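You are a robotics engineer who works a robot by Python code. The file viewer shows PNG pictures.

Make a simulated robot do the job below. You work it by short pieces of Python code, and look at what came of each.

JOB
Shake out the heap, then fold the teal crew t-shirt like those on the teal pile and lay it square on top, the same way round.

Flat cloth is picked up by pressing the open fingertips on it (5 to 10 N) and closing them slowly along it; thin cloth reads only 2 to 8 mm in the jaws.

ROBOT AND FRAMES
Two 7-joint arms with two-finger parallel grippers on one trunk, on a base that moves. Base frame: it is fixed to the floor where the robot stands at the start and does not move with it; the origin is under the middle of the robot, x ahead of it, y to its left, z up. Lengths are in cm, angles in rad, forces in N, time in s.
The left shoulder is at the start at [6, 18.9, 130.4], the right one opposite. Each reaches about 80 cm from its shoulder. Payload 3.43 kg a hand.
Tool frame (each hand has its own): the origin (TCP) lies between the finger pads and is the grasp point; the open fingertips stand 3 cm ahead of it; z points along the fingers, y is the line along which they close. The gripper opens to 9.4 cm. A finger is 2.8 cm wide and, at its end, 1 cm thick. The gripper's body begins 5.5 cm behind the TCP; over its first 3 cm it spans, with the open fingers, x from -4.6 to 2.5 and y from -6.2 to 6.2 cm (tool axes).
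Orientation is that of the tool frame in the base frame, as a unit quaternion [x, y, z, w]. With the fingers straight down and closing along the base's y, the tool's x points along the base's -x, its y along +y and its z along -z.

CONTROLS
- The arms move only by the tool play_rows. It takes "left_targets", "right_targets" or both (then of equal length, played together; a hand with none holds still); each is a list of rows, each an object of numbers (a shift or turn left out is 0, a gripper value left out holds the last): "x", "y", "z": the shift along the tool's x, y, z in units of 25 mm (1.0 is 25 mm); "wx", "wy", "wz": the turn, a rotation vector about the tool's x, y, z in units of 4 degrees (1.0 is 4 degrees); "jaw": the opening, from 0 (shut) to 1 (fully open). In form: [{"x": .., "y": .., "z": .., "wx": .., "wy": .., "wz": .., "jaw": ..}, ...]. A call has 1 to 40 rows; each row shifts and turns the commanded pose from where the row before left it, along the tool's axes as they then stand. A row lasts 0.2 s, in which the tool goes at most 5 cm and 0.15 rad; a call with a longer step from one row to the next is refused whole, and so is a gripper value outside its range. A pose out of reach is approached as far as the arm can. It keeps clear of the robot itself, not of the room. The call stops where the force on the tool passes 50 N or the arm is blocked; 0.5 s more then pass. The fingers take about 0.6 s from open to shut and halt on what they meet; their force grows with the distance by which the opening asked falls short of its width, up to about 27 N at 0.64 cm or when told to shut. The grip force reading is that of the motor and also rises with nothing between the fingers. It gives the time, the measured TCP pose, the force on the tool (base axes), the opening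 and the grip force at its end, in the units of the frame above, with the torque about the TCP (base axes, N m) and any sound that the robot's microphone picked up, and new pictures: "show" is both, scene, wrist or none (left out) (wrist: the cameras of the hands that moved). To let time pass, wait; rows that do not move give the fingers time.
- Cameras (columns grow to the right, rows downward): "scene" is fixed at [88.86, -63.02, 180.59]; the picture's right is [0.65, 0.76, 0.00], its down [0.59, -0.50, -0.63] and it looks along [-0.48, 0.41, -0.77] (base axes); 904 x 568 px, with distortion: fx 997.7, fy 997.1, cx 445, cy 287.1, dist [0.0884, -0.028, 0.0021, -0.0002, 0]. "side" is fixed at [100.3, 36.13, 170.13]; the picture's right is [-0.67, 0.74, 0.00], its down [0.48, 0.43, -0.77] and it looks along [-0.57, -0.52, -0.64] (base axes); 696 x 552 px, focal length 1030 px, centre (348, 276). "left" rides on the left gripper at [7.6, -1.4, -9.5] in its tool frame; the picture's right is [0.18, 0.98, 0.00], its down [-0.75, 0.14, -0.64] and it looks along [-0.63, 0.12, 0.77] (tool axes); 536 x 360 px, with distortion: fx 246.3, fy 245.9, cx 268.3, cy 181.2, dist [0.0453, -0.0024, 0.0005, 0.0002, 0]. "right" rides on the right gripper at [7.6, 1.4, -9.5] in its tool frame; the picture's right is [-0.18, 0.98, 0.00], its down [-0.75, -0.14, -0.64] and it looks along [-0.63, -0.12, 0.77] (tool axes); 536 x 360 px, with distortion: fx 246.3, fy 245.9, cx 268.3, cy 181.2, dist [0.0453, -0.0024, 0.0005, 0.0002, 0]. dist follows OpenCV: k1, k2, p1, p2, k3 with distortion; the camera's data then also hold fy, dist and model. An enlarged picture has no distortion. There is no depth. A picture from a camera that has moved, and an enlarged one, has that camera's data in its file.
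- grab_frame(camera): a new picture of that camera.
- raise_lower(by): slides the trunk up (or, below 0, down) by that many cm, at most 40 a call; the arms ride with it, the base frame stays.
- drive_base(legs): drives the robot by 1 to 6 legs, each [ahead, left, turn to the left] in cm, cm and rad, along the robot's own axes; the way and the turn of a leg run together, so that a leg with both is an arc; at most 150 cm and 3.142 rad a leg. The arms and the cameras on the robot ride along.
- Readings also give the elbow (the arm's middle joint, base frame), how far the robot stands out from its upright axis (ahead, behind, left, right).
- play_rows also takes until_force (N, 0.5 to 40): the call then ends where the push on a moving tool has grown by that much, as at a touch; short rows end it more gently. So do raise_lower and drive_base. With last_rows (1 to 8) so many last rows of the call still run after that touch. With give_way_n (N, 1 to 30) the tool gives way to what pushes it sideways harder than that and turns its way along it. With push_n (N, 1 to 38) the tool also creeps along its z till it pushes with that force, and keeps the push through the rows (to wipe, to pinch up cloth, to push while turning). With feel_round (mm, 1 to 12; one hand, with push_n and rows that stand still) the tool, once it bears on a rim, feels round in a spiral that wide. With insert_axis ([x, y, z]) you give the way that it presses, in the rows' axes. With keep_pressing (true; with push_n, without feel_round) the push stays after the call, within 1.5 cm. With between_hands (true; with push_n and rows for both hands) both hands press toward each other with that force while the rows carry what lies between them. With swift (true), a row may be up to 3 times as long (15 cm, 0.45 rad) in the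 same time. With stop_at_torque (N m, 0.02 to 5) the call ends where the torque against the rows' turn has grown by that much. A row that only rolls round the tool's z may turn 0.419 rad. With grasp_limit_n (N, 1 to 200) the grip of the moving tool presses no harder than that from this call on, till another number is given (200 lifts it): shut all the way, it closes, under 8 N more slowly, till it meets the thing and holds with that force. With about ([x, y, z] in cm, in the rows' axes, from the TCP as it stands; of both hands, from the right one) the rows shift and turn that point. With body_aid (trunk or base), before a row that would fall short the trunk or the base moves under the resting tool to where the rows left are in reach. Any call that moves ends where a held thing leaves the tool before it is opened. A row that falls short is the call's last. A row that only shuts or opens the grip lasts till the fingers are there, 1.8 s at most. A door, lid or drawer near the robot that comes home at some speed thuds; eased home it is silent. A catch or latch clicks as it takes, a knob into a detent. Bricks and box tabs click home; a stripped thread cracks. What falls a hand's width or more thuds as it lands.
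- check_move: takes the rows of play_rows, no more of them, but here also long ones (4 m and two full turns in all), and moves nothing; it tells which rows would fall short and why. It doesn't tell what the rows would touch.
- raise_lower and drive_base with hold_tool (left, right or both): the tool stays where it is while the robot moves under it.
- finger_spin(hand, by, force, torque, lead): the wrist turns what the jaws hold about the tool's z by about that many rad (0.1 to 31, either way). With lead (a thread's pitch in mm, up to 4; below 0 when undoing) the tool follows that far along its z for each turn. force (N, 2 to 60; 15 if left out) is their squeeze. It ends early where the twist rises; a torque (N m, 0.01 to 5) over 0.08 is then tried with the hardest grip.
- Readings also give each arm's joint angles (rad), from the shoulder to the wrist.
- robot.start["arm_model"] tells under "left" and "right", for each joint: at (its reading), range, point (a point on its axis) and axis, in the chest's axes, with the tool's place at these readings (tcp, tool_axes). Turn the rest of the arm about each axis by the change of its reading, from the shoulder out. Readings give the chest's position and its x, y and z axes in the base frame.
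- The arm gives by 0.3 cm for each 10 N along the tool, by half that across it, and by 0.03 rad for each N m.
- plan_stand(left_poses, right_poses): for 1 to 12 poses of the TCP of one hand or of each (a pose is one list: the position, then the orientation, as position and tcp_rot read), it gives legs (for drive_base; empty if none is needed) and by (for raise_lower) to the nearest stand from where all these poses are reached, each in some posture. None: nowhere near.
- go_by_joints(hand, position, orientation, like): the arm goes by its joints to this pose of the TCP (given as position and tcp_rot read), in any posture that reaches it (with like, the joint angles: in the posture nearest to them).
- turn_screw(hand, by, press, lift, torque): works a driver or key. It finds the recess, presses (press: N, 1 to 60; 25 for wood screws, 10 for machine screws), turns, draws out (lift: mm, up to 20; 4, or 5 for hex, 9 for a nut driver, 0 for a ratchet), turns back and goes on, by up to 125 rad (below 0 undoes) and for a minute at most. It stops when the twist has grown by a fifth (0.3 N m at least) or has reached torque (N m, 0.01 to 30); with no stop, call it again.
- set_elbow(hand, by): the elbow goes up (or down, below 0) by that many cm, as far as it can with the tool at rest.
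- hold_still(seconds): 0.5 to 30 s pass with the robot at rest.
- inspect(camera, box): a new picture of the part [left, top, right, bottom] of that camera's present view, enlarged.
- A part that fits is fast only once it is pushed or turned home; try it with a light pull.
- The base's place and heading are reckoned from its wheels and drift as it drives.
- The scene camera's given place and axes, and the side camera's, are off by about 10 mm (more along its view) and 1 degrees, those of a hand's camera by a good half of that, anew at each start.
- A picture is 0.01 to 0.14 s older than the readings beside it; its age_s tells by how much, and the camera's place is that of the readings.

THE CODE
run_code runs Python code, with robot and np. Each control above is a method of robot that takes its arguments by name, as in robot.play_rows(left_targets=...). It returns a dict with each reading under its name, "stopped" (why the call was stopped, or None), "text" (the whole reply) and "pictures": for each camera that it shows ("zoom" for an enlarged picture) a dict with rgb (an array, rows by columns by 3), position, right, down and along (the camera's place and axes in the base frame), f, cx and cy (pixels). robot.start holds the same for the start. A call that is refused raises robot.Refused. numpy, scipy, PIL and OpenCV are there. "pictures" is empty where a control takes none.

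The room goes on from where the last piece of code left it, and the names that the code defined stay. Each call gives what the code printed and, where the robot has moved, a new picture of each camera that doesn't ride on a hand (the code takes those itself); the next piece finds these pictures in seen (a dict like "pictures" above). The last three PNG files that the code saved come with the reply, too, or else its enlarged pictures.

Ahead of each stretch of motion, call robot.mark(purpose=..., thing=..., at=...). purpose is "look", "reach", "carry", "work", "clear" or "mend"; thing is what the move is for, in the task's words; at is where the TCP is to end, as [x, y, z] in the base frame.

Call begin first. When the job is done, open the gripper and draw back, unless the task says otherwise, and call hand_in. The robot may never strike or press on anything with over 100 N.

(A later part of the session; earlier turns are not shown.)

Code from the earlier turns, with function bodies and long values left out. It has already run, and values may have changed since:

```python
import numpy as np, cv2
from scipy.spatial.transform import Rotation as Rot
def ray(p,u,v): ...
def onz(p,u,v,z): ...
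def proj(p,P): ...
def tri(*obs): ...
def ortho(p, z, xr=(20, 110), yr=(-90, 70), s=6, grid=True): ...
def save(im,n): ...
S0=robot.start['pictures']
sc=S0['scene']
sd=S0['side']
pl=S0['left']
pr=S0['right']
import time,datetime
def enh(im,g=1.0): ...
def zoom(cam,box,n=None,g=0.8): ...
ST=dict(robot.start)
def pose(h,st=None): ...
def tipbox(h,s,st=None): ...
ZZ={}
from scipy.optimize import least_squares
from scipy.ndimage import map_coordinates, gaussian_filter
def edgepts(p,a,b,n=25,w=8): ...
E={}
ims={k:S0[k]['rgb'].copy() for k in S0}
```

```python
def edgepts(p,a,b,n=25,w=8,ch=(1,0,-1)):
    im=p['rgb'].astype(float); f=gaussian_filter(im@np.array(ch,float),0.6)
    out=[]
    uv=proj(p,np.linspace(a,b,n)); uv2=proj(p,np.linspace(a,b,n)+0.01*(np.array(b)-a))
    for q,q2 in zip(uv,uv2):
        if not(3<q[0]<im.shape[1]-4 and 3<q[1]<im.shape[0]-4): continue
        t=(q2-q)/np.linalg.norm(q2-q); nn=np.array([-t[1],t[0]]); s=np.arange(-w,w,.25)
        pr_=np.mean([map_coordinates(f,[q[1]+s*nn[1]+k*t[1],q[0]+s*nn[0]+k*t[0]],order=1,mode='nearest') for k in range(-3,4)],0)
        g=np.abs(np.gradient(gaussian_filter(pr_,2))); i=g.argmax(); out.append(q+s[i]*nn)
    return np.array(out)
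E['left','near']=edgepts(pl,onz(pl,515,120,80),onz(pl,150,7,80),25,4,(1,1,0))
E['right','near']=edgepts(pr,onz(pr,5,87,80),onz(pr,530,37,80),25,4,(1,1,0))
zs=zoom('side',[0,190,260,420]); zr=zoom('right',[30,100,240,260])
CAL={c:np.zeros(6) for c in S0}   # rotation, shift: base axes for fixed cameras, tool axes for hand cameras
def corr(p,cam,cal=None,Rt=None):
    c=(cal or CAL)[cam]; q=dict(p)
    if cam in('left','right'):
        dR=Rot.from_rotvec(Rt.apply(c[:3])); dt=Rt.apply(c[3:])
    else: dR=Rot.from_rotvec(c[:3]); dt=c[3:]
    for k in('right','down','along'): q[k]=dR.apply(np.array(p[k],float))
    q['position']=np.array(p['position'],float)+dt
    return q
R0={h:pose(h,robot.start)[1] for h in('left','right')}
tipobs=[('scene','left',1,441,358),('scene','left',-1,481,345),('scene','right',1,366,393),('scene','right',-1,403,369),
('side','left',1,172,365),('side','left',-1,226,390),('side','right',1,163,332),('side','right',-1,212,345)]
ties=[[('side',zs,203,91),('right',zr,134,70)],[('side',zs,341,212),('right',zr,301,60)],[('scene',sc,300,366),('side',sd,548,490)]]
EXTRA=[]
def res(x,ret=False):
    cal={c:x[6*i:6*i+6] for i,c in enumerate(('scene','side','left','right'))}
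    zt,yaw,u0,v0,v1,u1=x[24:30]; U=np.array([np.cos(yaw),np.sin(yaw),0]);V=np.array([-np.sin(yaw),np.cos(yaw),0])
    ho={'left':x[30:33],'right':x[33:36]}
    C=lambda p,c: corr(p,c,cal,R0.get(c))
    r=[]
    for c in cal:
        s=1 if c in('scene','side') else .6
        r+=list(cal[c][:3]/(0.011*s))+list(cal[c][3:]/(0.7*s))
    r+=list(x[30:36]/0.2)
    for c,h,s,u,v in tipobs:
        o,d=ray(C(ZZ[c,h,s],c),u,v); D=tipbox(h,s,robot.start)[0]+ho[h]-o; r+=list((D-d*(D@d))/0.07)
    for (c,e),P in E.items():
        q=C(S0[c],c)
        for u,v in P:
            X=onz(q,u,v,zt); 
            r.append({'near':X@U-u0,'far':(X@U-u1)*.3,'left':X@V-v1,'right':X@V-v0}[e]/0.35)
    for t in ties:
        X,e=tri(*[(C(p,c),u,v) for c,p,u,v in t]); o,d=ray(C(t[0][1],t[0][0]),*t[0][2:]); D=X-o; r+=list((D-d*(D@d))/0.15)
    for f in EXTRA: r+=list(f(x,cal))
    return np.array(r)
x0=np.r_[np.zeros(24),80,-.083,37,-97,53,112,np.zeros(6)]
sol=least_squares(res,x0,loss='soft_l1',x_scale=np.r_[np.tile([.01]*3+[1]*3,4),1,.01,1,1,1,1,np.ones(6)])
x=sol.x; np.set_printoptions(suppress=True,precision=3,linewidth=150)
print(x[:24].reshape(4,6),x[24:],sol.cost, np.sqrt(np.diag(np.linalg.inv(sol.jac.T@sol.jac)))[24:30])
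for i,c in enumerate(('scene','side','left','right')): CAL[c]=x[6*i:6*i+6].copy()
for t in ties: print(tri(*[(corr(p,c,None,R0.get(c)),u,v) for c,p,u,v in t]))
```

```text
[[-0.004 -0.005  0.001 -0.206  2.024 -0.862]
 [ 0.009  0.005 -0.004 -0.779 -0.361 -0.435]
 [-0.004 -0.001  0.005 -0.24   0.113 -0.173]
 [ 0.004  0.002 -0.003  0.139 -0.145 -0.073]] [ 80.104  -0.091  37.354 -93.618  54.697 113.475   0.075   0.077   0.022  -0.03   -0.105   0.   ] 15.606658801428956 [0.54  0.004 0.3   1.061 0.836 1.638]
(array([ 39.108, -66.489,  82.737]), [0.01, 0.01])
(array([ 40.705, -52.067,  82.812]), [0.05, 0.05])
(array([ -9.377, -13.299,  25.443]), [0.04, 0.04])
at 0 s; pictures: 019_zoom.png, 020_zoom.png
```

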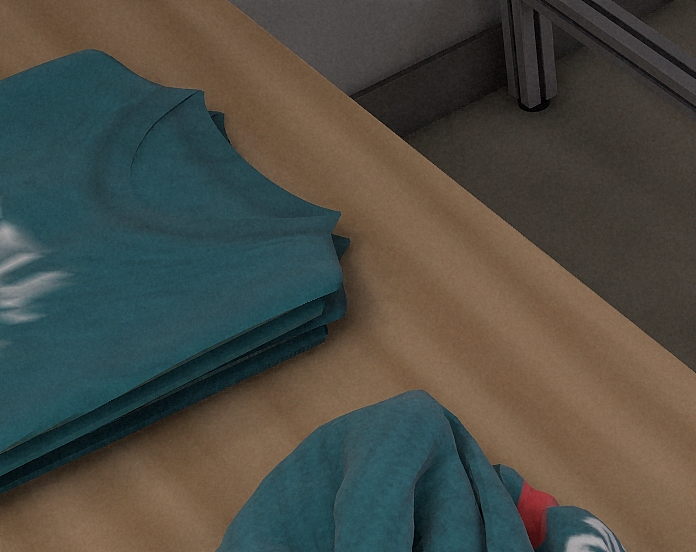

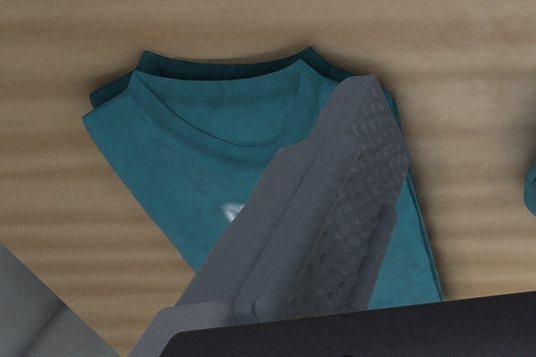

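```python
ZT=80.1; YAW=-0.091; U0=37.35
Uv=np.array([np.cos(YAW),np.sin(YAW),0]);Vv=np.array([-np.sin(YAW),np.cos(YAW),0])
def T2B(u,v,h=0): return (U0+u)*Uv+v*Vv+np.array([0,0,ZT+h])
def B2T(P): P=np.asarray(P,float); return np.array([P@Uv-U0,P@Vv,P[2]-ZT])
def fix(p,cam):
    return corr(p,cam,None,pose(cam)[1] if cam in('left','right') else None)
def grab(cam): return fix(robot.grab_frame(camera=cam)['pictures'][cam],cam)
def zoom(cam,box,n=None,g=0.8):
    z=robot.inspect(camera=cam,box=[int(b) for b in box])['pictures']['zoom']
    if n: save(enh(z['rgb'],g),n)
    return fix(z,cam)
def top(p,h=0.3,ur=(-10,80),vr=(-80,60),s=7,grid=True,step=10):
    us=np.arange(ur[1],ur[0],-1/s); vs=np.arange(vr[1],vr[0],-1/s)
    A,B=np.meshgrid(us,vs,indexing='ij'); P=(U0+A)[...,None]*Uv+B[...,None]*Vv+np.array([0,0,ZT+h])
    uv=proj(p,P).astype(np.float32); im=cv2.remap(p['rgb'],uv[...,0],uv[...,1],cv2.INTER_CUBIC)
    return gridit(im,ur,vr,s,step) if grid else im
def gridit(im,ur,vr,s,step=10):
    ov=im.copy(); us=range(int(np.ceil(ur[0]/step))*step,int(ur[1])+1,step); vs=range(int(np.ceil(vr[0]/step))*step,int(vr[1])+1,step)
    for u in us: r=int(round((ur[1]-u)*s));cv2.line(ov,(0,r),(im.shape[1],r),(255,255,0),1)
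    for v in vs: c=int(round((vr[1]-v)*s));cv2.line(ov,(c,0),(c,im.shape[0]),(255,255,0),1)
    im=cv2.addWeighted(im,.8,ov,.2,0)
    for u in us: cv2.putText(im,str(u),(2,int((ur[1]-u)*s)-2),0,.4,(255,255,0),1)
    for v in vs: cv2.putText(im,str(v),(int((vr[1]-v)*s)+2,12),0,.4,(255,255,0),1)
    return im
za=zoom('side',[200,410,336,535]); zc=zoom('scene',[470,380,640,500],'a'); 
zr=zoom('right',[300,115,390,190],'b'); zl=zoom('left',[110,70,210,140],'c')
for uv in((425,490),(388,457),(345,402),(570,330),(540,275),(513,213),(470,390),(250,475)):
    print(uv,[onz(za,*uv,ZT+h).round(1) for h in(0.5,3,5)])
```

```text
(425, 490) [array([ 54.2, -12.6,  80.6]), array([ 55.5, -11.3,  83.1]), array([ 56.5, -10.2,  85.1])]
(388, 457) [array([ 54.2, -13.9,  80.6]), array([ 55.4, -12.5,  83.1]), array([ 56.4, -11.4,  85.1])]
(345, 402) [array([ 53.7, -15.9,  80.6]), array([ 55. , -14.4,  83.1]), array([ 56. , -13.2,  85.1])]
(570, 330) [array([ 48.5, -13.3,  80.6]), array([ 49.9, -12. ,  83.1]), array([ 51. , -10.9,  85.1])]
(540, 275) [array([ 47.7, -15.1,  80.6]), array([ 49.2, -13.6,  83.1]), array([ 50.3, -12.5,  85.1])]
(513, 213) [array([ 46.7, -16.9,  80.6]), array([ 48.2, -15.4,  83.1]), array([ 49.4, -14.3,  85.1])]
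(470, 390) [array([ 51.4, -13.9,  80.6]), array([ 52.8, -12.5,  83.1]), array([ 53.8, -11.4,  85.1])]
(250, 475) [array([ 56.7, -16. ,  80.6]), array([ 57.9, -14.5,  83.1]), array([ 58.9, -13.4,  85.1])]
at 0 s; pictures: a.png, b.png, c.png
```

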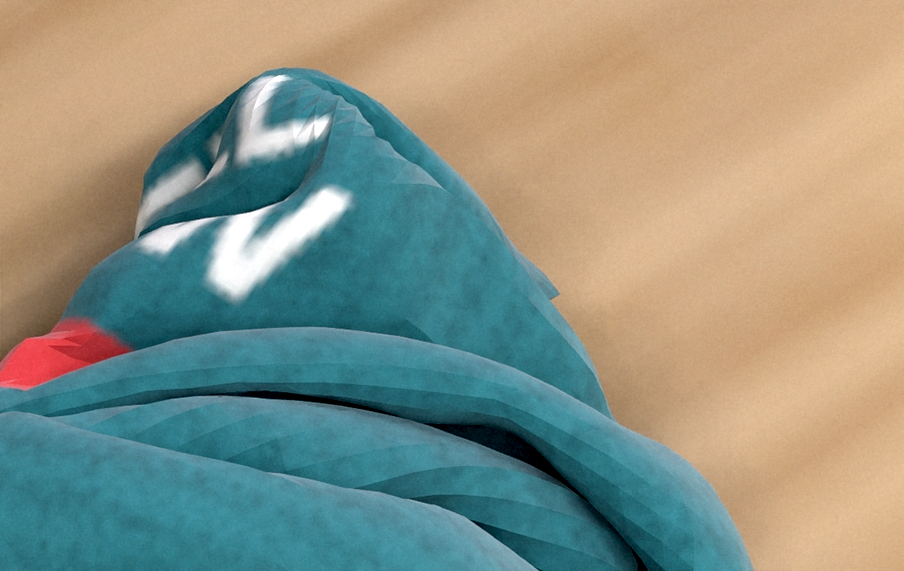

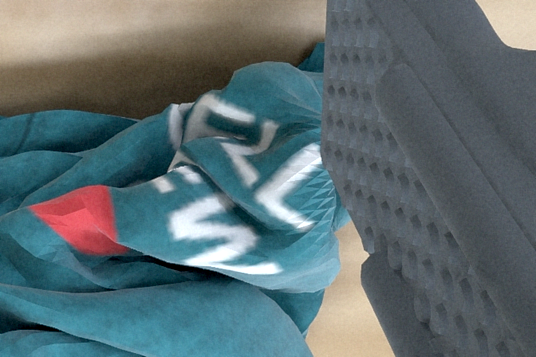

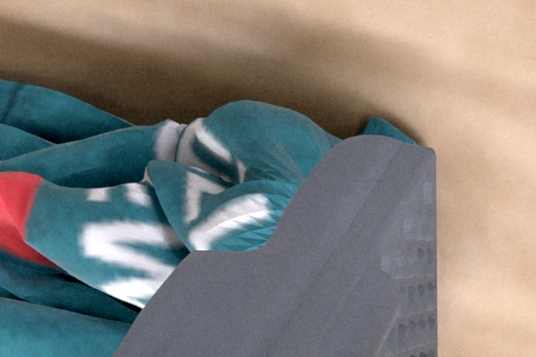

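```python
from scipy.spatial.transform import Slerp
from scipy.interpolate import PchipInterpolator
RD=Rot.from_quat([0,1,0,0])
def ori(yaw=0,pitch=0,spin=0):
    "degrees, table frame: fingers lean by pitch toward yaw; spin turns the jaws (as yaw would)"
    return Rot.from_euler('z',YAW+np.radians(yaw))*Rot.from_euler('y',-np.radians(pitch))*Rot.from_euler('z',np.radians(spin))*RD
def upd(r):
    for k,v in r.items():
        if k not in('pictures','text'): ST[k]=v
    return r
def rep(r=None):
    if r is not None: print('stopped:',r['stopped'], '| sound:',[l for l in r['text'].split('\n') if 'sound' in l or 'short' in l])
    for h in('left','right'):
        p,R=pose(h); print(h,'T',B2T(p).round(1),'z',R.apply([0,0,1]).round(2),'y',R.apply([0,1,0]).round(2),'F',ST[h+'_force'],'w',ST[h+'_gripper_width'],'g',ST[h+'_grasp_force'],'q',ST[h+'_joint angles'])
    print('t',ST['time'],'base',ST['robot x, y, heading'],'chest',ST['chest position'])
def curve(h,wps,start=None):
    "wps: (pos,Rot|None,jaw|None); smooth curve by a parameter 0..n"
    p0,R_=start or pose(h); P=[p0];Rs=[R_];J=[JAW[h]]
    for w in wps:
        P.append(np.array(w[0],float) if w[0] is not None else P[-1]); Rs.append(w[1] if len(w)>1 and w[1] is not None else Rs[-1]); J.append(w[2] if len(w)>2 and w[2] is not None else J[-1])
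    return np.array(P),Rot.concatenate(Rs),np.array(J)
JAW={'left':1.0,'right':1.0}
def plan(paths,v=4.0,w=0.12,ease=True,lin=False,starts=None):
    cs={h:curve(h,wp,(starts or {}).get(h)) for h,wp in paths.items()}
    seg=np.max([np.maximum(np.linalg.norm(np.diff(P,axis=0),axis=1)/v,(Rs[:-1].inv()*Rs[1:]).magnitude()/w) for P,Rs,J in cs.values()],0)+1e-3
    K=np.r_[0,np.cumsum(seg)]; n=max(1,int(np.ceil(K[-1]+(1.5 if ease else 0))))
    while True:
        if ease and n>2:
            sp=np.minimum(1,np.minimum(np.arange(n)+.8,n-np.arange(n)-.2)/2.2); s=np.r_[0,np.cumsum(sp)]; s=s/s[-1]*K[-1]
        else: s=np.linspace(0,K[-1],n+1)
        s=np.clip(s,0,K[-1]); out={};ok=True
        for h,(P,Rs,J) in cs.items():
            Q=np.stack([np.interp(s,K,P[:,i]) for i in range(3)],1) if lin else PchipInterpolator(K,P)(s)
            RR=Slerp(K,Rs)(s); out[h]=torows(Q,RR,np.interp(s,K,J))
            if np.linalg.norm(np.diff(Q,axis=0),axis=1).max()>min(4.9,v*1.25) or (RR[:-1].inv()*RR[1:]).magnitude().max()>.147: ok=False
        if ok: return out
        n+=1
def torows(Q,RR,J=None):
    rows=[]
    for i in range(len(Q)-1):
        d=RR[i].inv().apply(Q[i+1]-Q[i])/2.5; a=(RR[i].inv()*RR[i+1]).as_rotvec()/np.radians(4)
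        r=dict(zip(('x','y','z','wx','wy','wz'),[float(t) for t in np.r_[d,a]]))
        if J is not None and abs(J[i+1]-J[i])>1e-6: r['jaw']=float(np.clip(J[i+1],0,1))
        rows.append(r)
    return rows
def play(rows,**kw):
    n=len(next(iter(rows.values())))
    for i in range(0,n,40):
        r=upd(robot.play_rows(**{h+'_targets':x[i:i+40] for h,x in rows.items()},**kw))
        for h,x in rows.items():
            for q in x[i:i+40]:
                if 'jaw' in q: JAW[h]=q['jaw']
        if r['stopped']: break
    return r
def check(rows):
    r=robot.check_move(**{h+'_targets':x[:40] for h,x in rows.items()}); return r['text']
def mark(purpose,thing,at): robot.mark(purpose=purpose,thing=thing,at=[float(round(a,1)) for a in at])
AM=robot.start['arm_model']
def fk(h,q):
    m=AM[h]; R_=Rot.identity(); t=np.zeros(3); pts=[]
    for a,pt,ax,qq in zip(m['at'],m['point'],m['axis'],q):
        pt=np.array(pt); pts.append(R_.apply(pt)+t); r=Rot.from_rotvec(np.array(ax)/np.linalg.norm(ax)*(qq-a))
        t=R_.apply(pt-r.apply(pt))+t; R_=R_*r
    return R_.apply(m['tcp'])+t, R_*Rot.from_matrix(np.array(m['tool_axes']).T), np.array(pts)
def ik(h,p,R_,base,q0=None):
    "base=(u,v,heading deg in table frame,chest z)"
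    Rb=Rot.from_euler('z',YAW+np.radians(base[2])); c=T2B(base[0],base[1]); c[2]=base[3]
    pc=Rb.inv().apply(np.array(p)-c); Rc=Rb.inv()*R_; rg=np.array(AM[h]['range']); q0=np.clip(np.array(q0 if q0 is not None else AM[h]['at']),rg[:,0]+.04,rg[:,1]-.04)
    def f(q):
        a,b,_=fk(h,q); return np.r_[a-pc,20*(b.inv()*Rc).as_rotvec(),0.02*(q-q0)]
    s=least_squares(f,q0,bounds=(rg[:,0]+.03,rg[:,1]-.03),max_nfev=60); return s.x,float(np.linalg.norm(s.fun[:6]))
sdc=fix(sd,'side');scc=fix(sc,'scene');plc=fix(pl,'left');prc=fix(pr,'right')
save(np.hstack([enh(top(p,2.7,(-5,50),(-80,-30),10,step=5)) for p in(sdc,prc,plc)]),'a')
print(B2T([0.34,-.35,0]),B2T([52,-13,83]))
```

```text
[-36.98   -0.318 -80.1  ] [15.616 -8.221  2.9  ]
at 0 s; pictures: a.png
```

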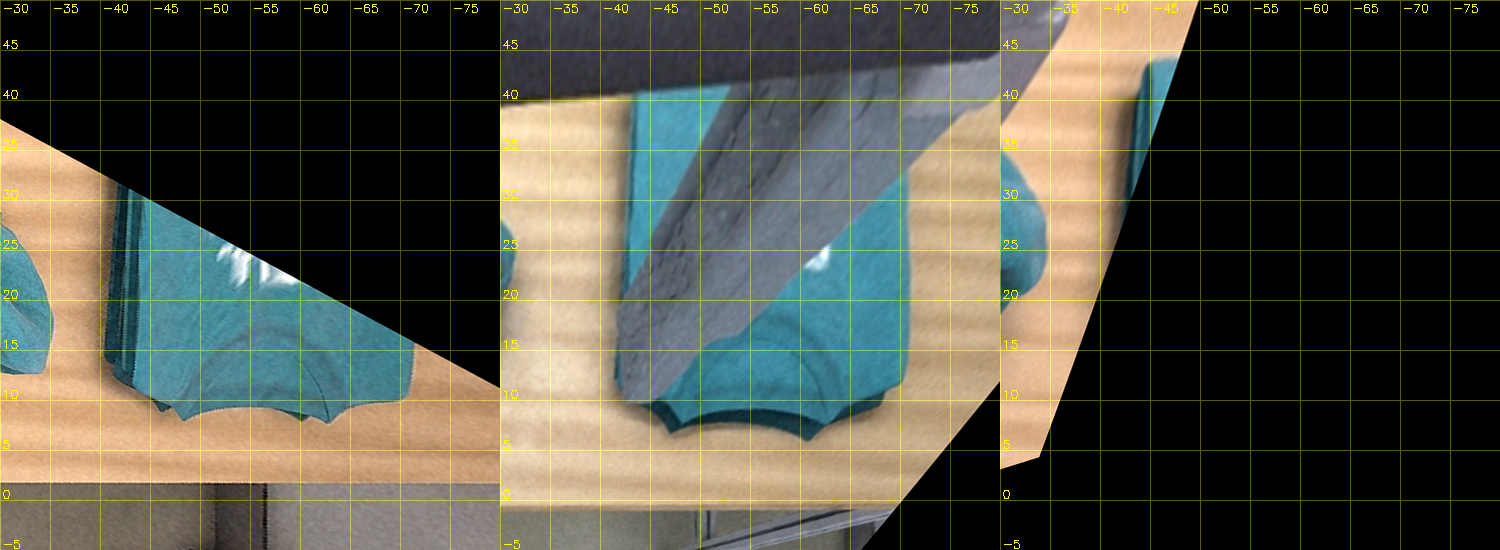

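```python
mark('reach','teal crew t-shirt (collar)',[52,-13,84])
r=upd(robot.drive_base(legs=[[18,-1.6,-0.092]])); rep(r)
rows=plan({'left':[(T2B(15.5,0,19),ori(-90,20))]})
print(len(rows['left']),check(rows))
```

```text
stopped: None | sound: []
left T [16.5 -1.4 36.4] z [ 0.   -0.01 -1.  ] y [ 0.09  1.   -0.01] F [0.5, 0.0, 0.2] w 9.4 g 0.1 q [-0.583, 0.283, 0.307, 1.92, 0.005, 0.625, 0.574]
right T [ 11.7 -29.   35. ] z [ 0.  0. -1.] y [0.09 1.   0.  ] F [0.1, 0.0, -0.1] w 9.4 g 0.0 q [0.363, 0.119, 0.326, 2.278, 0.007, 0.417, -0.375]
t 2.0 base [18.04, -2.41, -0.088] chest [18.54, -2.61, 130.35]
15 every row is in reach
at 2 s; pictures: scene, side
```

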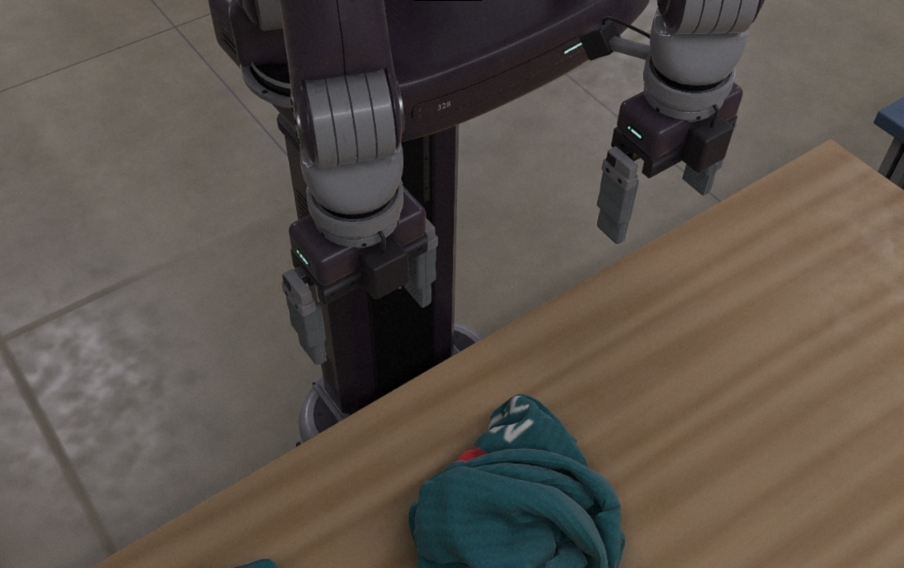

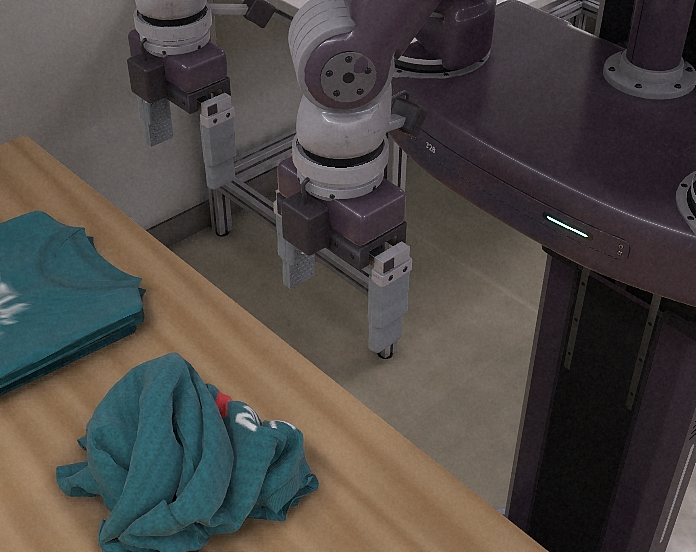

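```python
pa=grab('left'); pb=grab('right'); HIST={'l1':pa,'r1':pb}
r=play(rows); rep(r)
pc_=grab('left'); HIST['l2']=pc_
save(cv2.resize(enh(pc_['rgb'],.8),None,fx=2,fy=2,interpolation=cv2.INTER_CUBIC),'a')
save(np.vstack([top(pa,0,(-10,85),(-80,60),5),top(pb,0,(-10,85),(-80,60),5)]),'b')
zl=zoom('left',[170,60,370,200],'c')
```

```text
stopped: None | sound: []
left T [15.3  0.1 19.1] z [-0.03 -0.34 -0.94] y [ 1.   -0.09  0.  ] F [0.1, 0.2, 0.5] w 9.4 g 0.0 q [-0.37, 0.098, 1.475, 1.211, 0.983, 0.393, -2.122]
right T [ 11.5 -29.   35.1] z [ 0.  0. -1.] y [0.09 1.   0.  ] F [0.1, -0.2, -0.1] w 9.4 g 0.0 q [0.363, 0.115, 0.325, 2.278, 0.009, 0.421, -0.375]
t 5.8 base [18.02, -2.41, -0.088] chest [18.32, -2.53, 130.26]
at 6 s; pictures: scene, side, a.png, b.png, c.png
```

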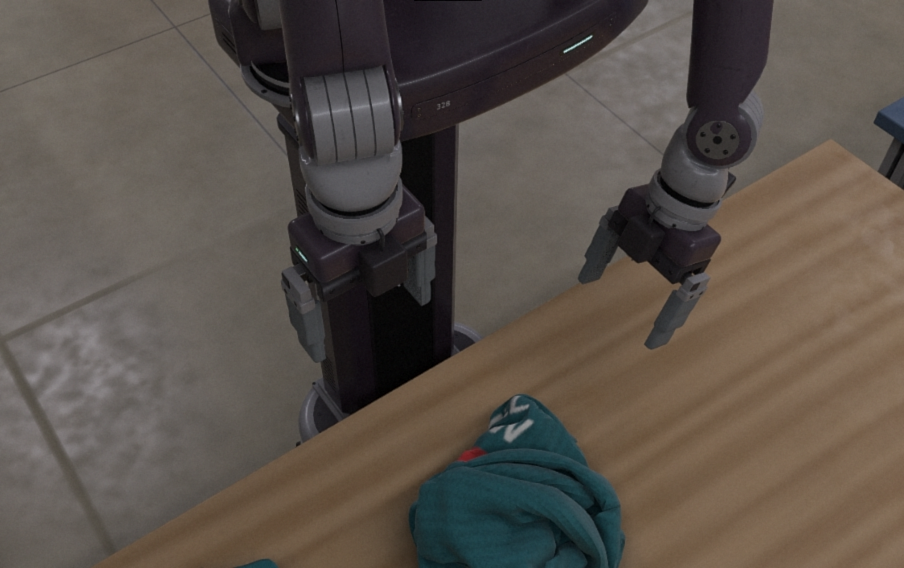

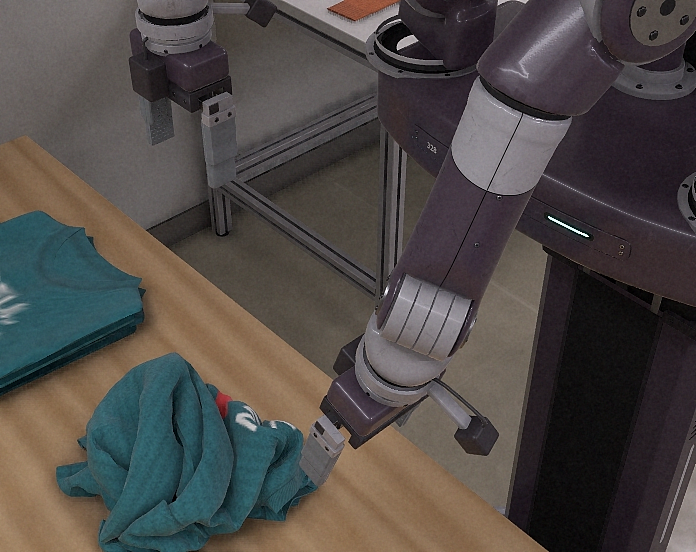

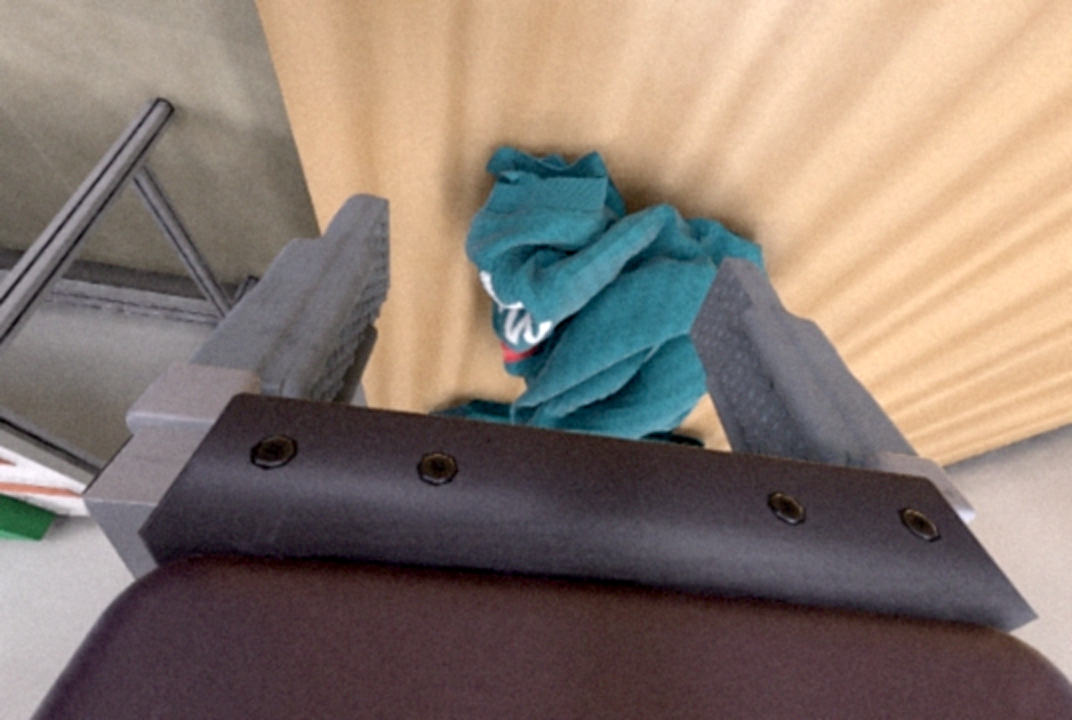

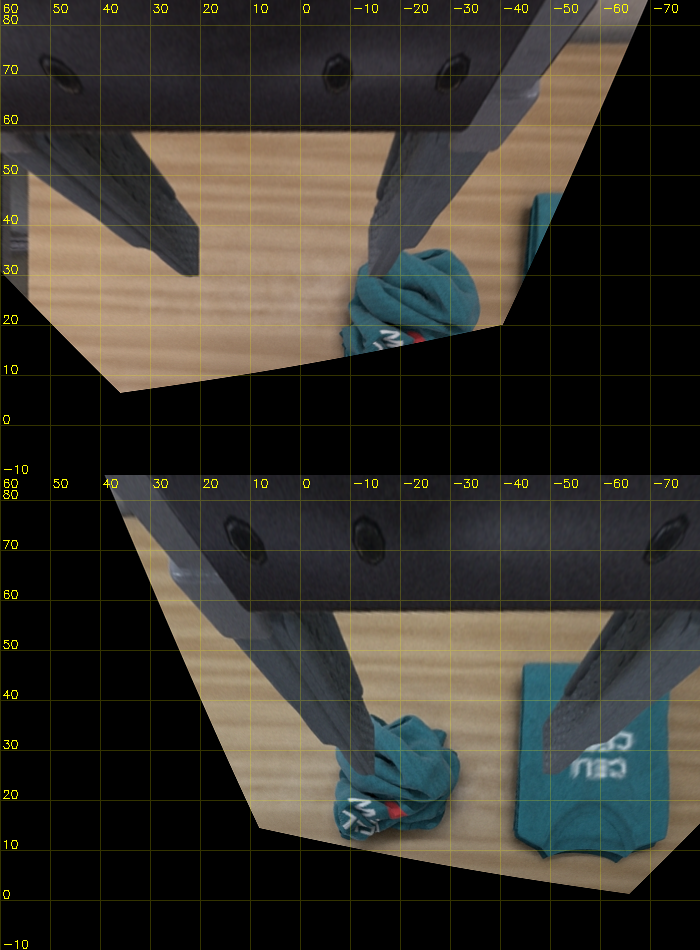

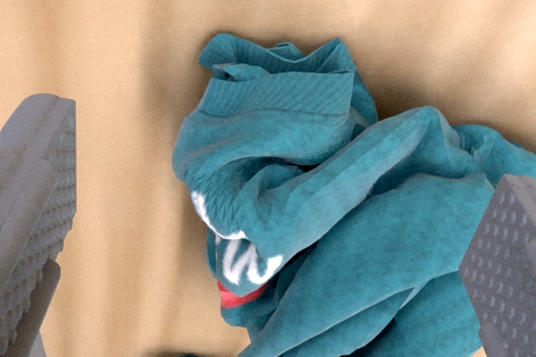

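```python
for a,b in (((353,72),(388,457)),((340,38),(425,490)),((218,33),(571,325)),((347,115),(345,402)),((213,78),(540,275)),((196,110),(513,213))):
    X,e=tri((zl,*a),(za,*b)); print(B2T(X).round(1),e)
zp=zoom('right',[10,10,260,215],'a')
save(enh(top(zp,2.7,(0,50),(-80,-30),14,step=5)),'b'); HIST['pile1']=zp
```

```text
[19.4 -6.8  3.8] [0.09, 0.09]
[18.7 -6.4  2.5] [0.09, 0.09]
[13.6 -6.9  3.3] [0.33, 0.33]
[19.6 -8.2  4.8] [0.03, 0.03]
[13.7 -8.   4.4] [0.17, 0.17]
[13.1 -9.7  4.7] [0.2, 0.2]
at 6 s; pictures: a.png, b.png
```

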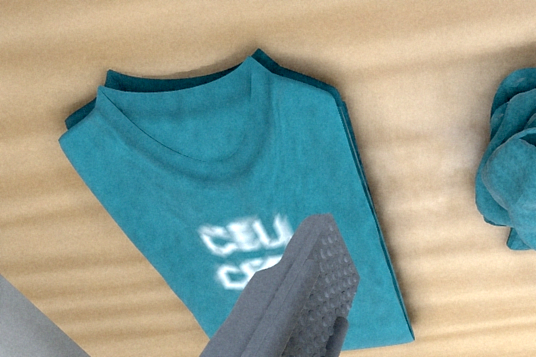

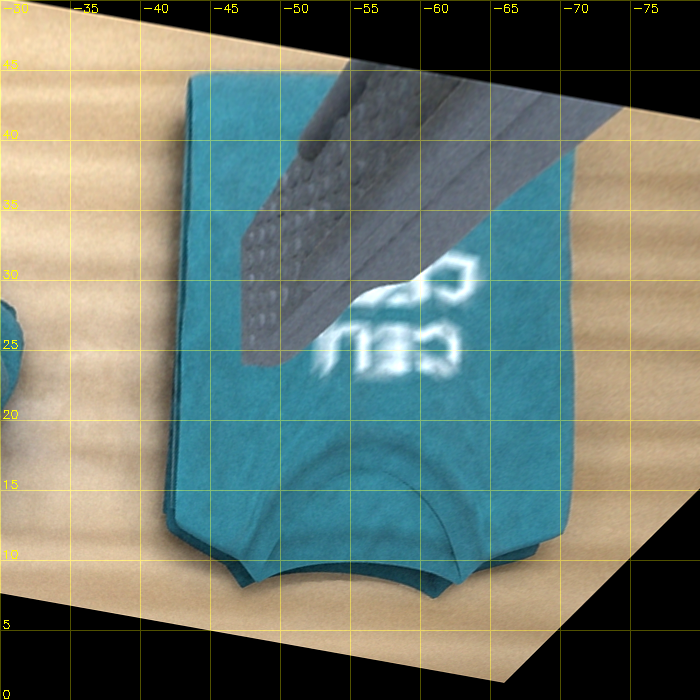

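```python
g=T2B(16.1,-7.4,4.1)
mark('reach','teal crew t-shirt (collar)',g)
rows=plan({'left':[(g,ori(-90,20))]},v=3)
r=play(rows); rep(r)
if not r['stopped']:
    z0=zoom('left',[120,30,420,230],'a')
    r=play({'left':[{'jaw':j} for j in(.75,.5,.25,0,0)]}); rep(r)
    z0=zoom('left',[120,30,420,230],'b')
```

```text
stopped: None | sound: []
left T [16.  -7.4  4.1] z [-0.03 -0.34 -0.94] y [ 1.  -0.1  0. ] F [0.2, -0.1, 0.3] w 9.4 g 0.0 q [-0.565, 0.867, 1.346, 0.616, 1.201, 0.318, -2.166]
right T [ 11.5 -29.   35.1] z [ 0.  0. -1.] y [0.09 1.   0.  ] F [0.0, 0.0, 0.1] w 9.4 g 0.1 q [0.363, 0.122, 0.312, 2.286, 0.009, 0.417, -0.377]
t 7.8 base [18.02, -2.41, -0.088] chest [18.34, -2.58, 130.27]
stopped: None | sound: []
left T [16.  -7.4  4.1] z [-0.03 -0.34 -0.94] y [ 1.  -0.1 -0. ] F [0.2, 0.1, 0.1] w 0.0 g 21.4 q [-0.567, 0.871, 1.342, 0.62, 1.196, 0.316, -2.161]
right T [ 11.5 -29.   35.1] z [ 0.  0. -1.] y [0.09 1.   0.  ] F [0.0, -0.2, 0.0] w 9.4 g 0.0 q [0.363, 0.122, 0.312, 2.285, 0.009, 0.419, -0.375]
t 10.6 base [18.02, -2.41, -0.088] chest [18.33, -2.57, 130.27]
at 11 s; pictures: scene, side, a.png, b.png
```

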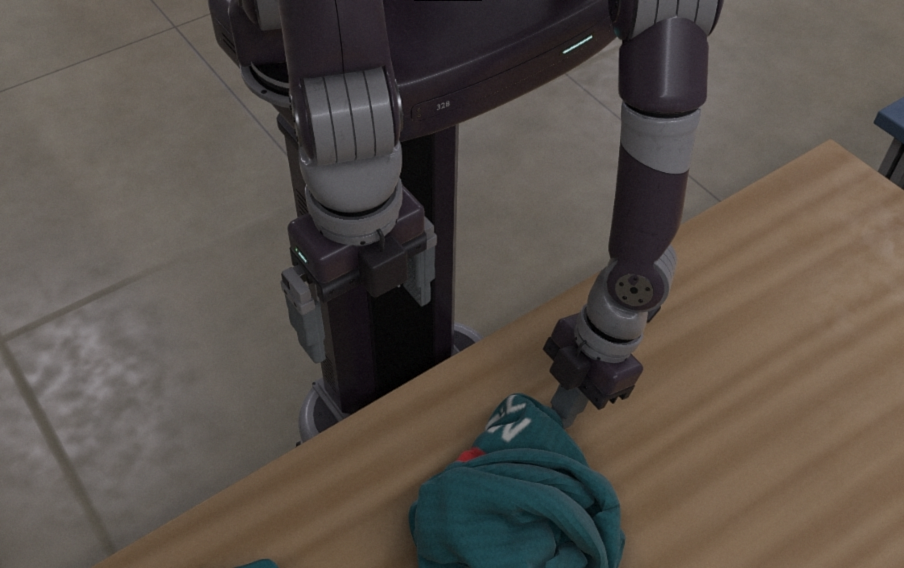

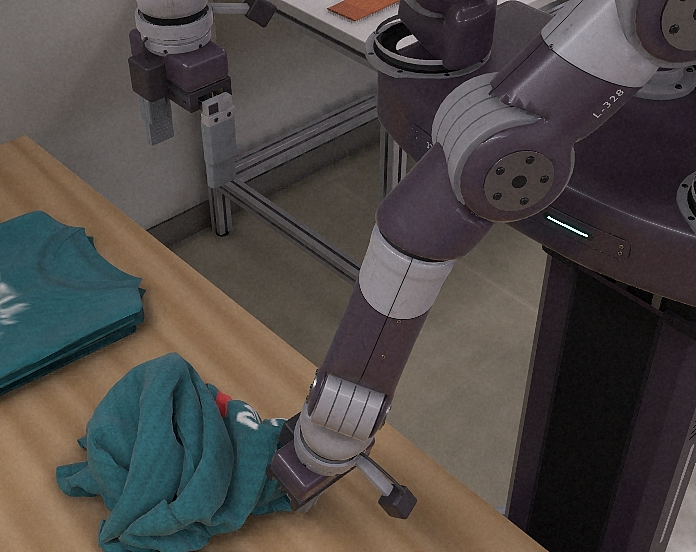

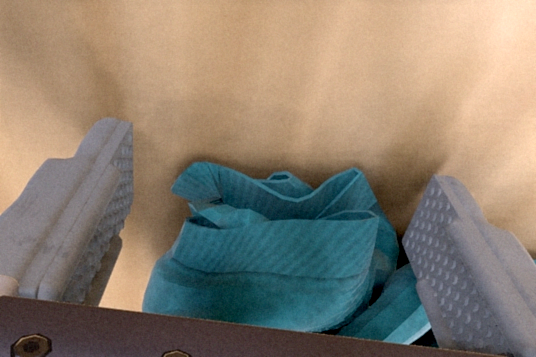

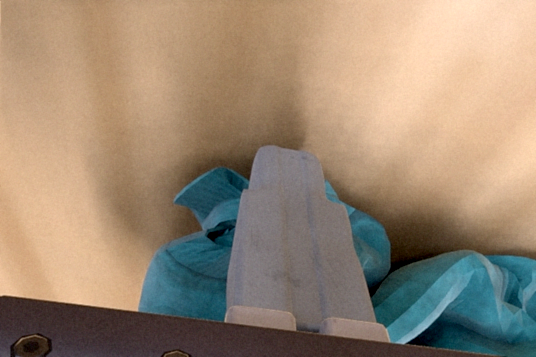

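```python
zoom('scene',[490,360,640,470],'a')
mark('work','shake out the heap',T2B(17,-7,14))
rows=plan({'left':[(T2B(17,-7,13),ori(-80,25))]},v=3)
r=play(rows); rep(r); print(r['text'][:300])
z0=zoom('left',[120,30,420,230],'b')
```

```text
stopped: None | sound: []
left T [17. -7. 13.] z [ 0.04 -0.42 -0.91] y [1.   0.09 0.  ] F [0.3, 0.0, 0.3] w 0.0 g 20.6 q [-0.525, 0.438, 1.501, 0.853, 1.417, 0.332, -2.222]
right T [ 11.5 -29.   35.1] z [ 0.  0. -1.] y [0.09 1.   0.  ] F [0.2, 0.1, -0.1] w 9.4 g 0.1 q [0.363, 0.105, 0.353, 2.262, 0.009, 0.417, -0.375]
t 12.1 base [18.02, -2.41, -0.088] chest [18.31, -2.55, 130.51]
time: 12.1
left_position: [53.54, -11.89, 93.09]
left_tcp_rot: [0.658, 0.721, -0.146, 0.16]
left_force: [0.3, 0.0, 0.3]
left_wrist_torque: [0.02, 0.05, -0.01]
left_gripper_width: 0.0
left_grasp_force: 20.6
left_joint angles: [-0.525, 0.438, 1.501, 0.853, 1.417, 0.332, -2.222]
left_elbow: [42.51, 4.1
at 12 s; pictures: scene, side, a.png, b.png
```

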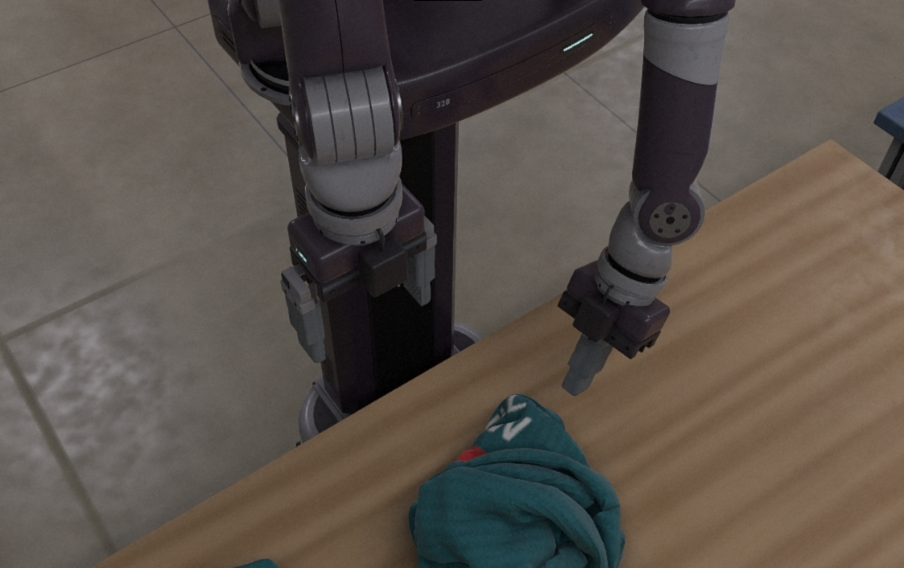

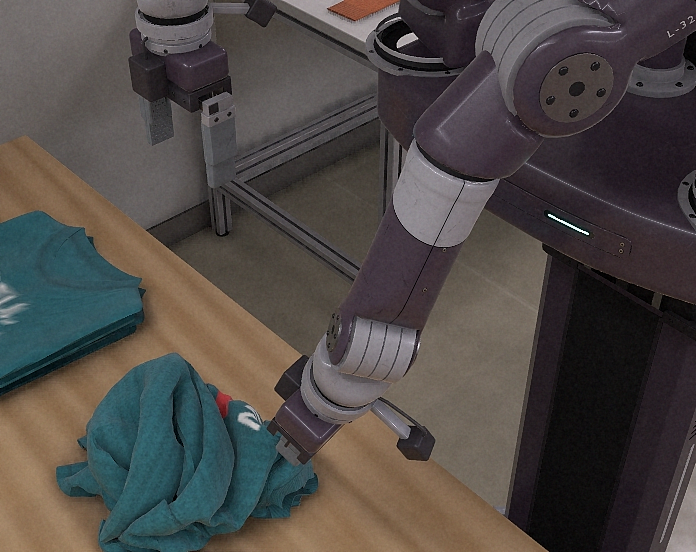

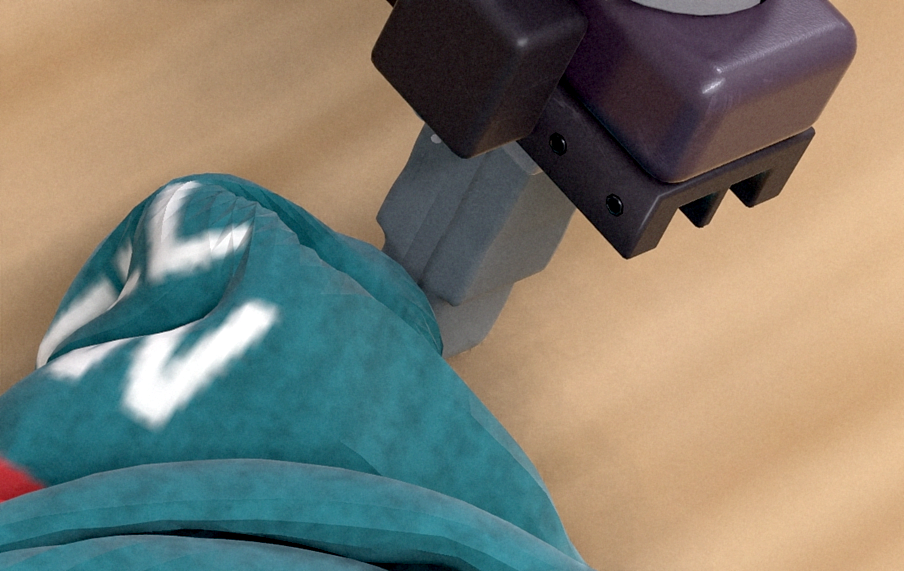

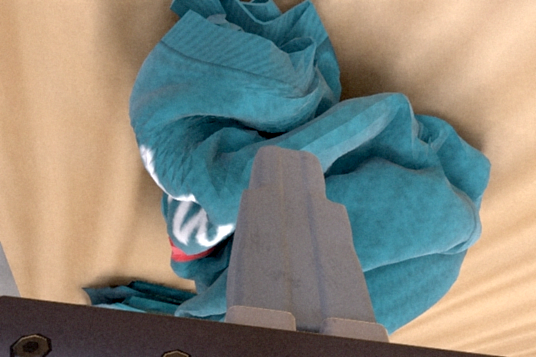

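```python
def tipview(items,name='a',sz=(45,40,45,30)):
    row=[];out=[]
    for cam,h,s in items:
        p=scc if cam=='scene' else sdc
        c=proj(p,tipbox(h,s)).mean(0)
        z=zoom(cam,[c[0]-sz[0],c[1]-sz[1],c[0]+sz[2],c[1]+sz[3]])
        im=enh(z['rgb'],.8).copy(); uv=proj(z,tipbox(h,s))
        cv2.polylines(im,[uv.round().astype(np.int32)],True,(255,0,0),1)
        print(cam,h,s,uv.round(0).tolist(),round(z['f'])); out.append(z)
        row.append(cv2.copyMakeBorder(im,0,571-im.shape[0],0,0,cv2.BORDER_CONSTANT))
    save(np.hstack(row),name); return out
tv=tipview([('scene','right',1),('side','right',1)],'a'); tv2=tipview([('scene','left',1)],'b')
z1=zoom('left',[100,0,420,215],'c')
```

```text
scene right 1 [[492.0, 439.0], [342.0, 270.0], [420.0, 228.0], [570.0, 395.0]] 8124
side right 1 [[235.0, 344.0], [413.0, 258.0], [462.0, 292.0], [284.0, 378.0]] 7966
scene left 1 [[370.0, 340.0], [486.0, 272.0], [545.0, 317.0], [430.0, 386.0]] 8143
at 12 s; pictures: a.png, b.png, c.png
```

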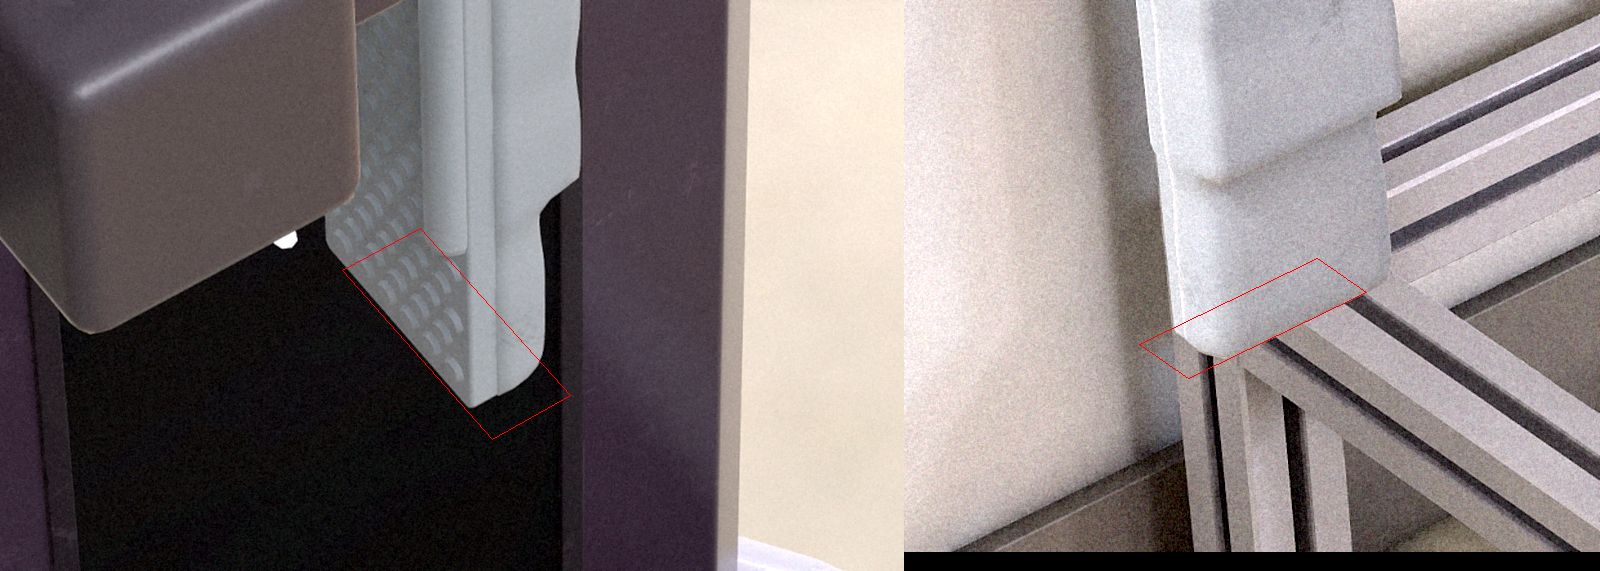

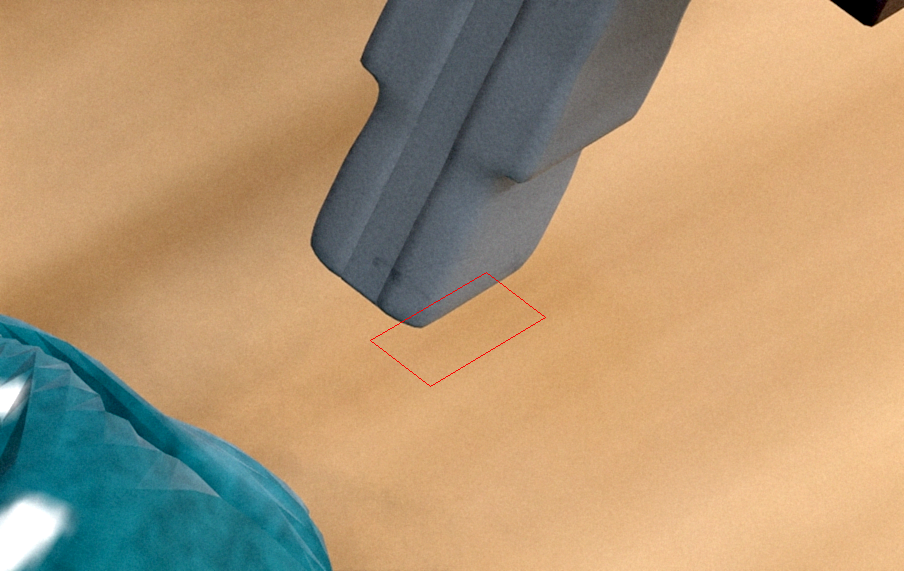

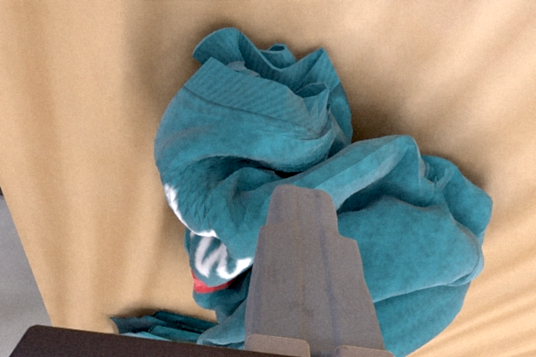

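```python
zs2=zoom('side',[230,420,340,535],'a')
for a,b in (((218,33),(232,27)),((199,62),(192,55)),((340,38),(324,47)),((213,78),(211,58)),((196,110),(183,86)),((432,106),(412,136)),((287,42),(280,43)),((218,282),(195,280))):
    X,e=tri((zl,*a),(z1,*b)); print(B2T(X).round(1),e)
```

```text
[14.  -4.9  5.6] [0.26, 0.26]
[13.  -9.7  1.4] [0.01, 0.01]
[ 19.6 -10.   -3. ] [0.32, 0.32]
[13.8 -3.  10.1] [0.0, 0.0]
[13.6  0.3 15. ] [0.01, 0.01]
[24.2 -9.4  1.7] [0.04, 0.04]
[16.7 -8.3  0.4] [0.17, 0.17]
[ 15.4 -16.6   8.7] [0.04, 0.04]
at 12 s; pictures: a.png
```

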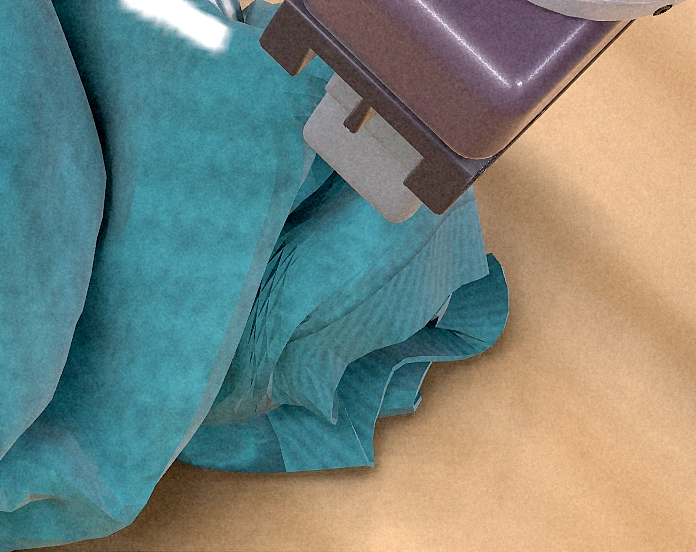

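```python
for a,b in (((324,47),(374,466)),((232,27),(500,340)),((192,55),(494,253)),((211,58),(487,275)),((280,43),(420,408)),((283,82),(395,365)),((326,84),(333,422))):
    X,e=tri((z1,*a),(zs2,*b)); print(B2T(X).round(1),e)
```

```text
[17.9 -6.6  2.3] [0.02, 0.02]
[14.3 -6.6  3.3] [0.07, 0.07]
[13.1 -8.1  3.7] [0.19, 0.19]
[13.8 -7.6  4.1] [0.13, 0.13]
[16.2 -7.1  2.4] [0.01, 0.01]
[16.6 -7.4  3.9] [0.04, 0.04]
[18.4 -7.3  3.4] [0.08, 0.08]
at 12 s; pictures: none, as the robot has not moved
```

```python
Rg=ori(-90,28); zt_=Rg.apply([0,0,1])
tip=T2B(15.8,-10.2,0.7); g=tip-3*zt_
mark('mend','teal crew t-shirt (collar)',g)
rows=plan({'left':[(g-6*zt_+[0,0,1],Rg,.9),(g+[0,0,1.2],Rg,.9)]},v=2.5)
r=play(rows); rep(r)
p0,R_=pose('left'); d=R_.inv().apply([0,0,-0.4])/2.5
r=play({'left':[dict(x=d[0],y=d[1],z=d[2]) for i in range(7)]},until_force=4); rep(r)
z0=zoom('left',[120,30,420,230],'a')
print('lowest tip',min(B2T(q)[2] for s in(1,-1) for q in tipbox('left',s)))
```

```text
stopped: None | sound: []
left T [15.8 -8.8  4.6] z [-0.04 -0.47 -0.88] y [ 1.   -0.09  0.  ] F [0.3, 0.2, 0.6] w 8.5 g 0.0 q [-0.541, 0.866, 1.407, 0.565, 1.494, 0.414, -2.459]
right T [ 11.5 -29.   35.1] z [ 0.  0. -1.] y [0.09 1.   0.  ] F [0.1, 0.0, -0.1] w 9.4 g 0.0 q [0.363, 0.106, 0.333, 2.272, 0.009, 0.426, -0.377]
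t 13.8 base [18.02, -2.41, -0.088] chest [18.37, -2.59, 130.2]
stopped: stopped in row 5 (left hand): the force on the tool changed by as much as was asked; the commanded pose now lies on the row's line, as far along as the tool got | sound: []
left T [15.8 -8.8  3.5] z [-0.04 -0.47 -0.88] y [ 1.   -0.09  0.  ] F [0.6, 0.0, 0.2] w 8.5 g 0.0 q [-0.539, 0.923, 1.391, 0.525, 1.497, 0.414, -2.464]
right T [ 11.5 -29.   35.1] z [ 0.  0. -1.] y [0.09 1.   0.  ] F [0.1, 0.0, -0.4] w 9.4 g 0.1 q [0.363, 0.106, 0.333, 2.272, 0.009, 0.426, -0.377]
t 15.2 base [18.02, -2.41, -0.088] chest [18.38, -2.59, 130.19]
lowest tip 0.1315849897789434
at 15 s; pictures: scene, side, a.png
```

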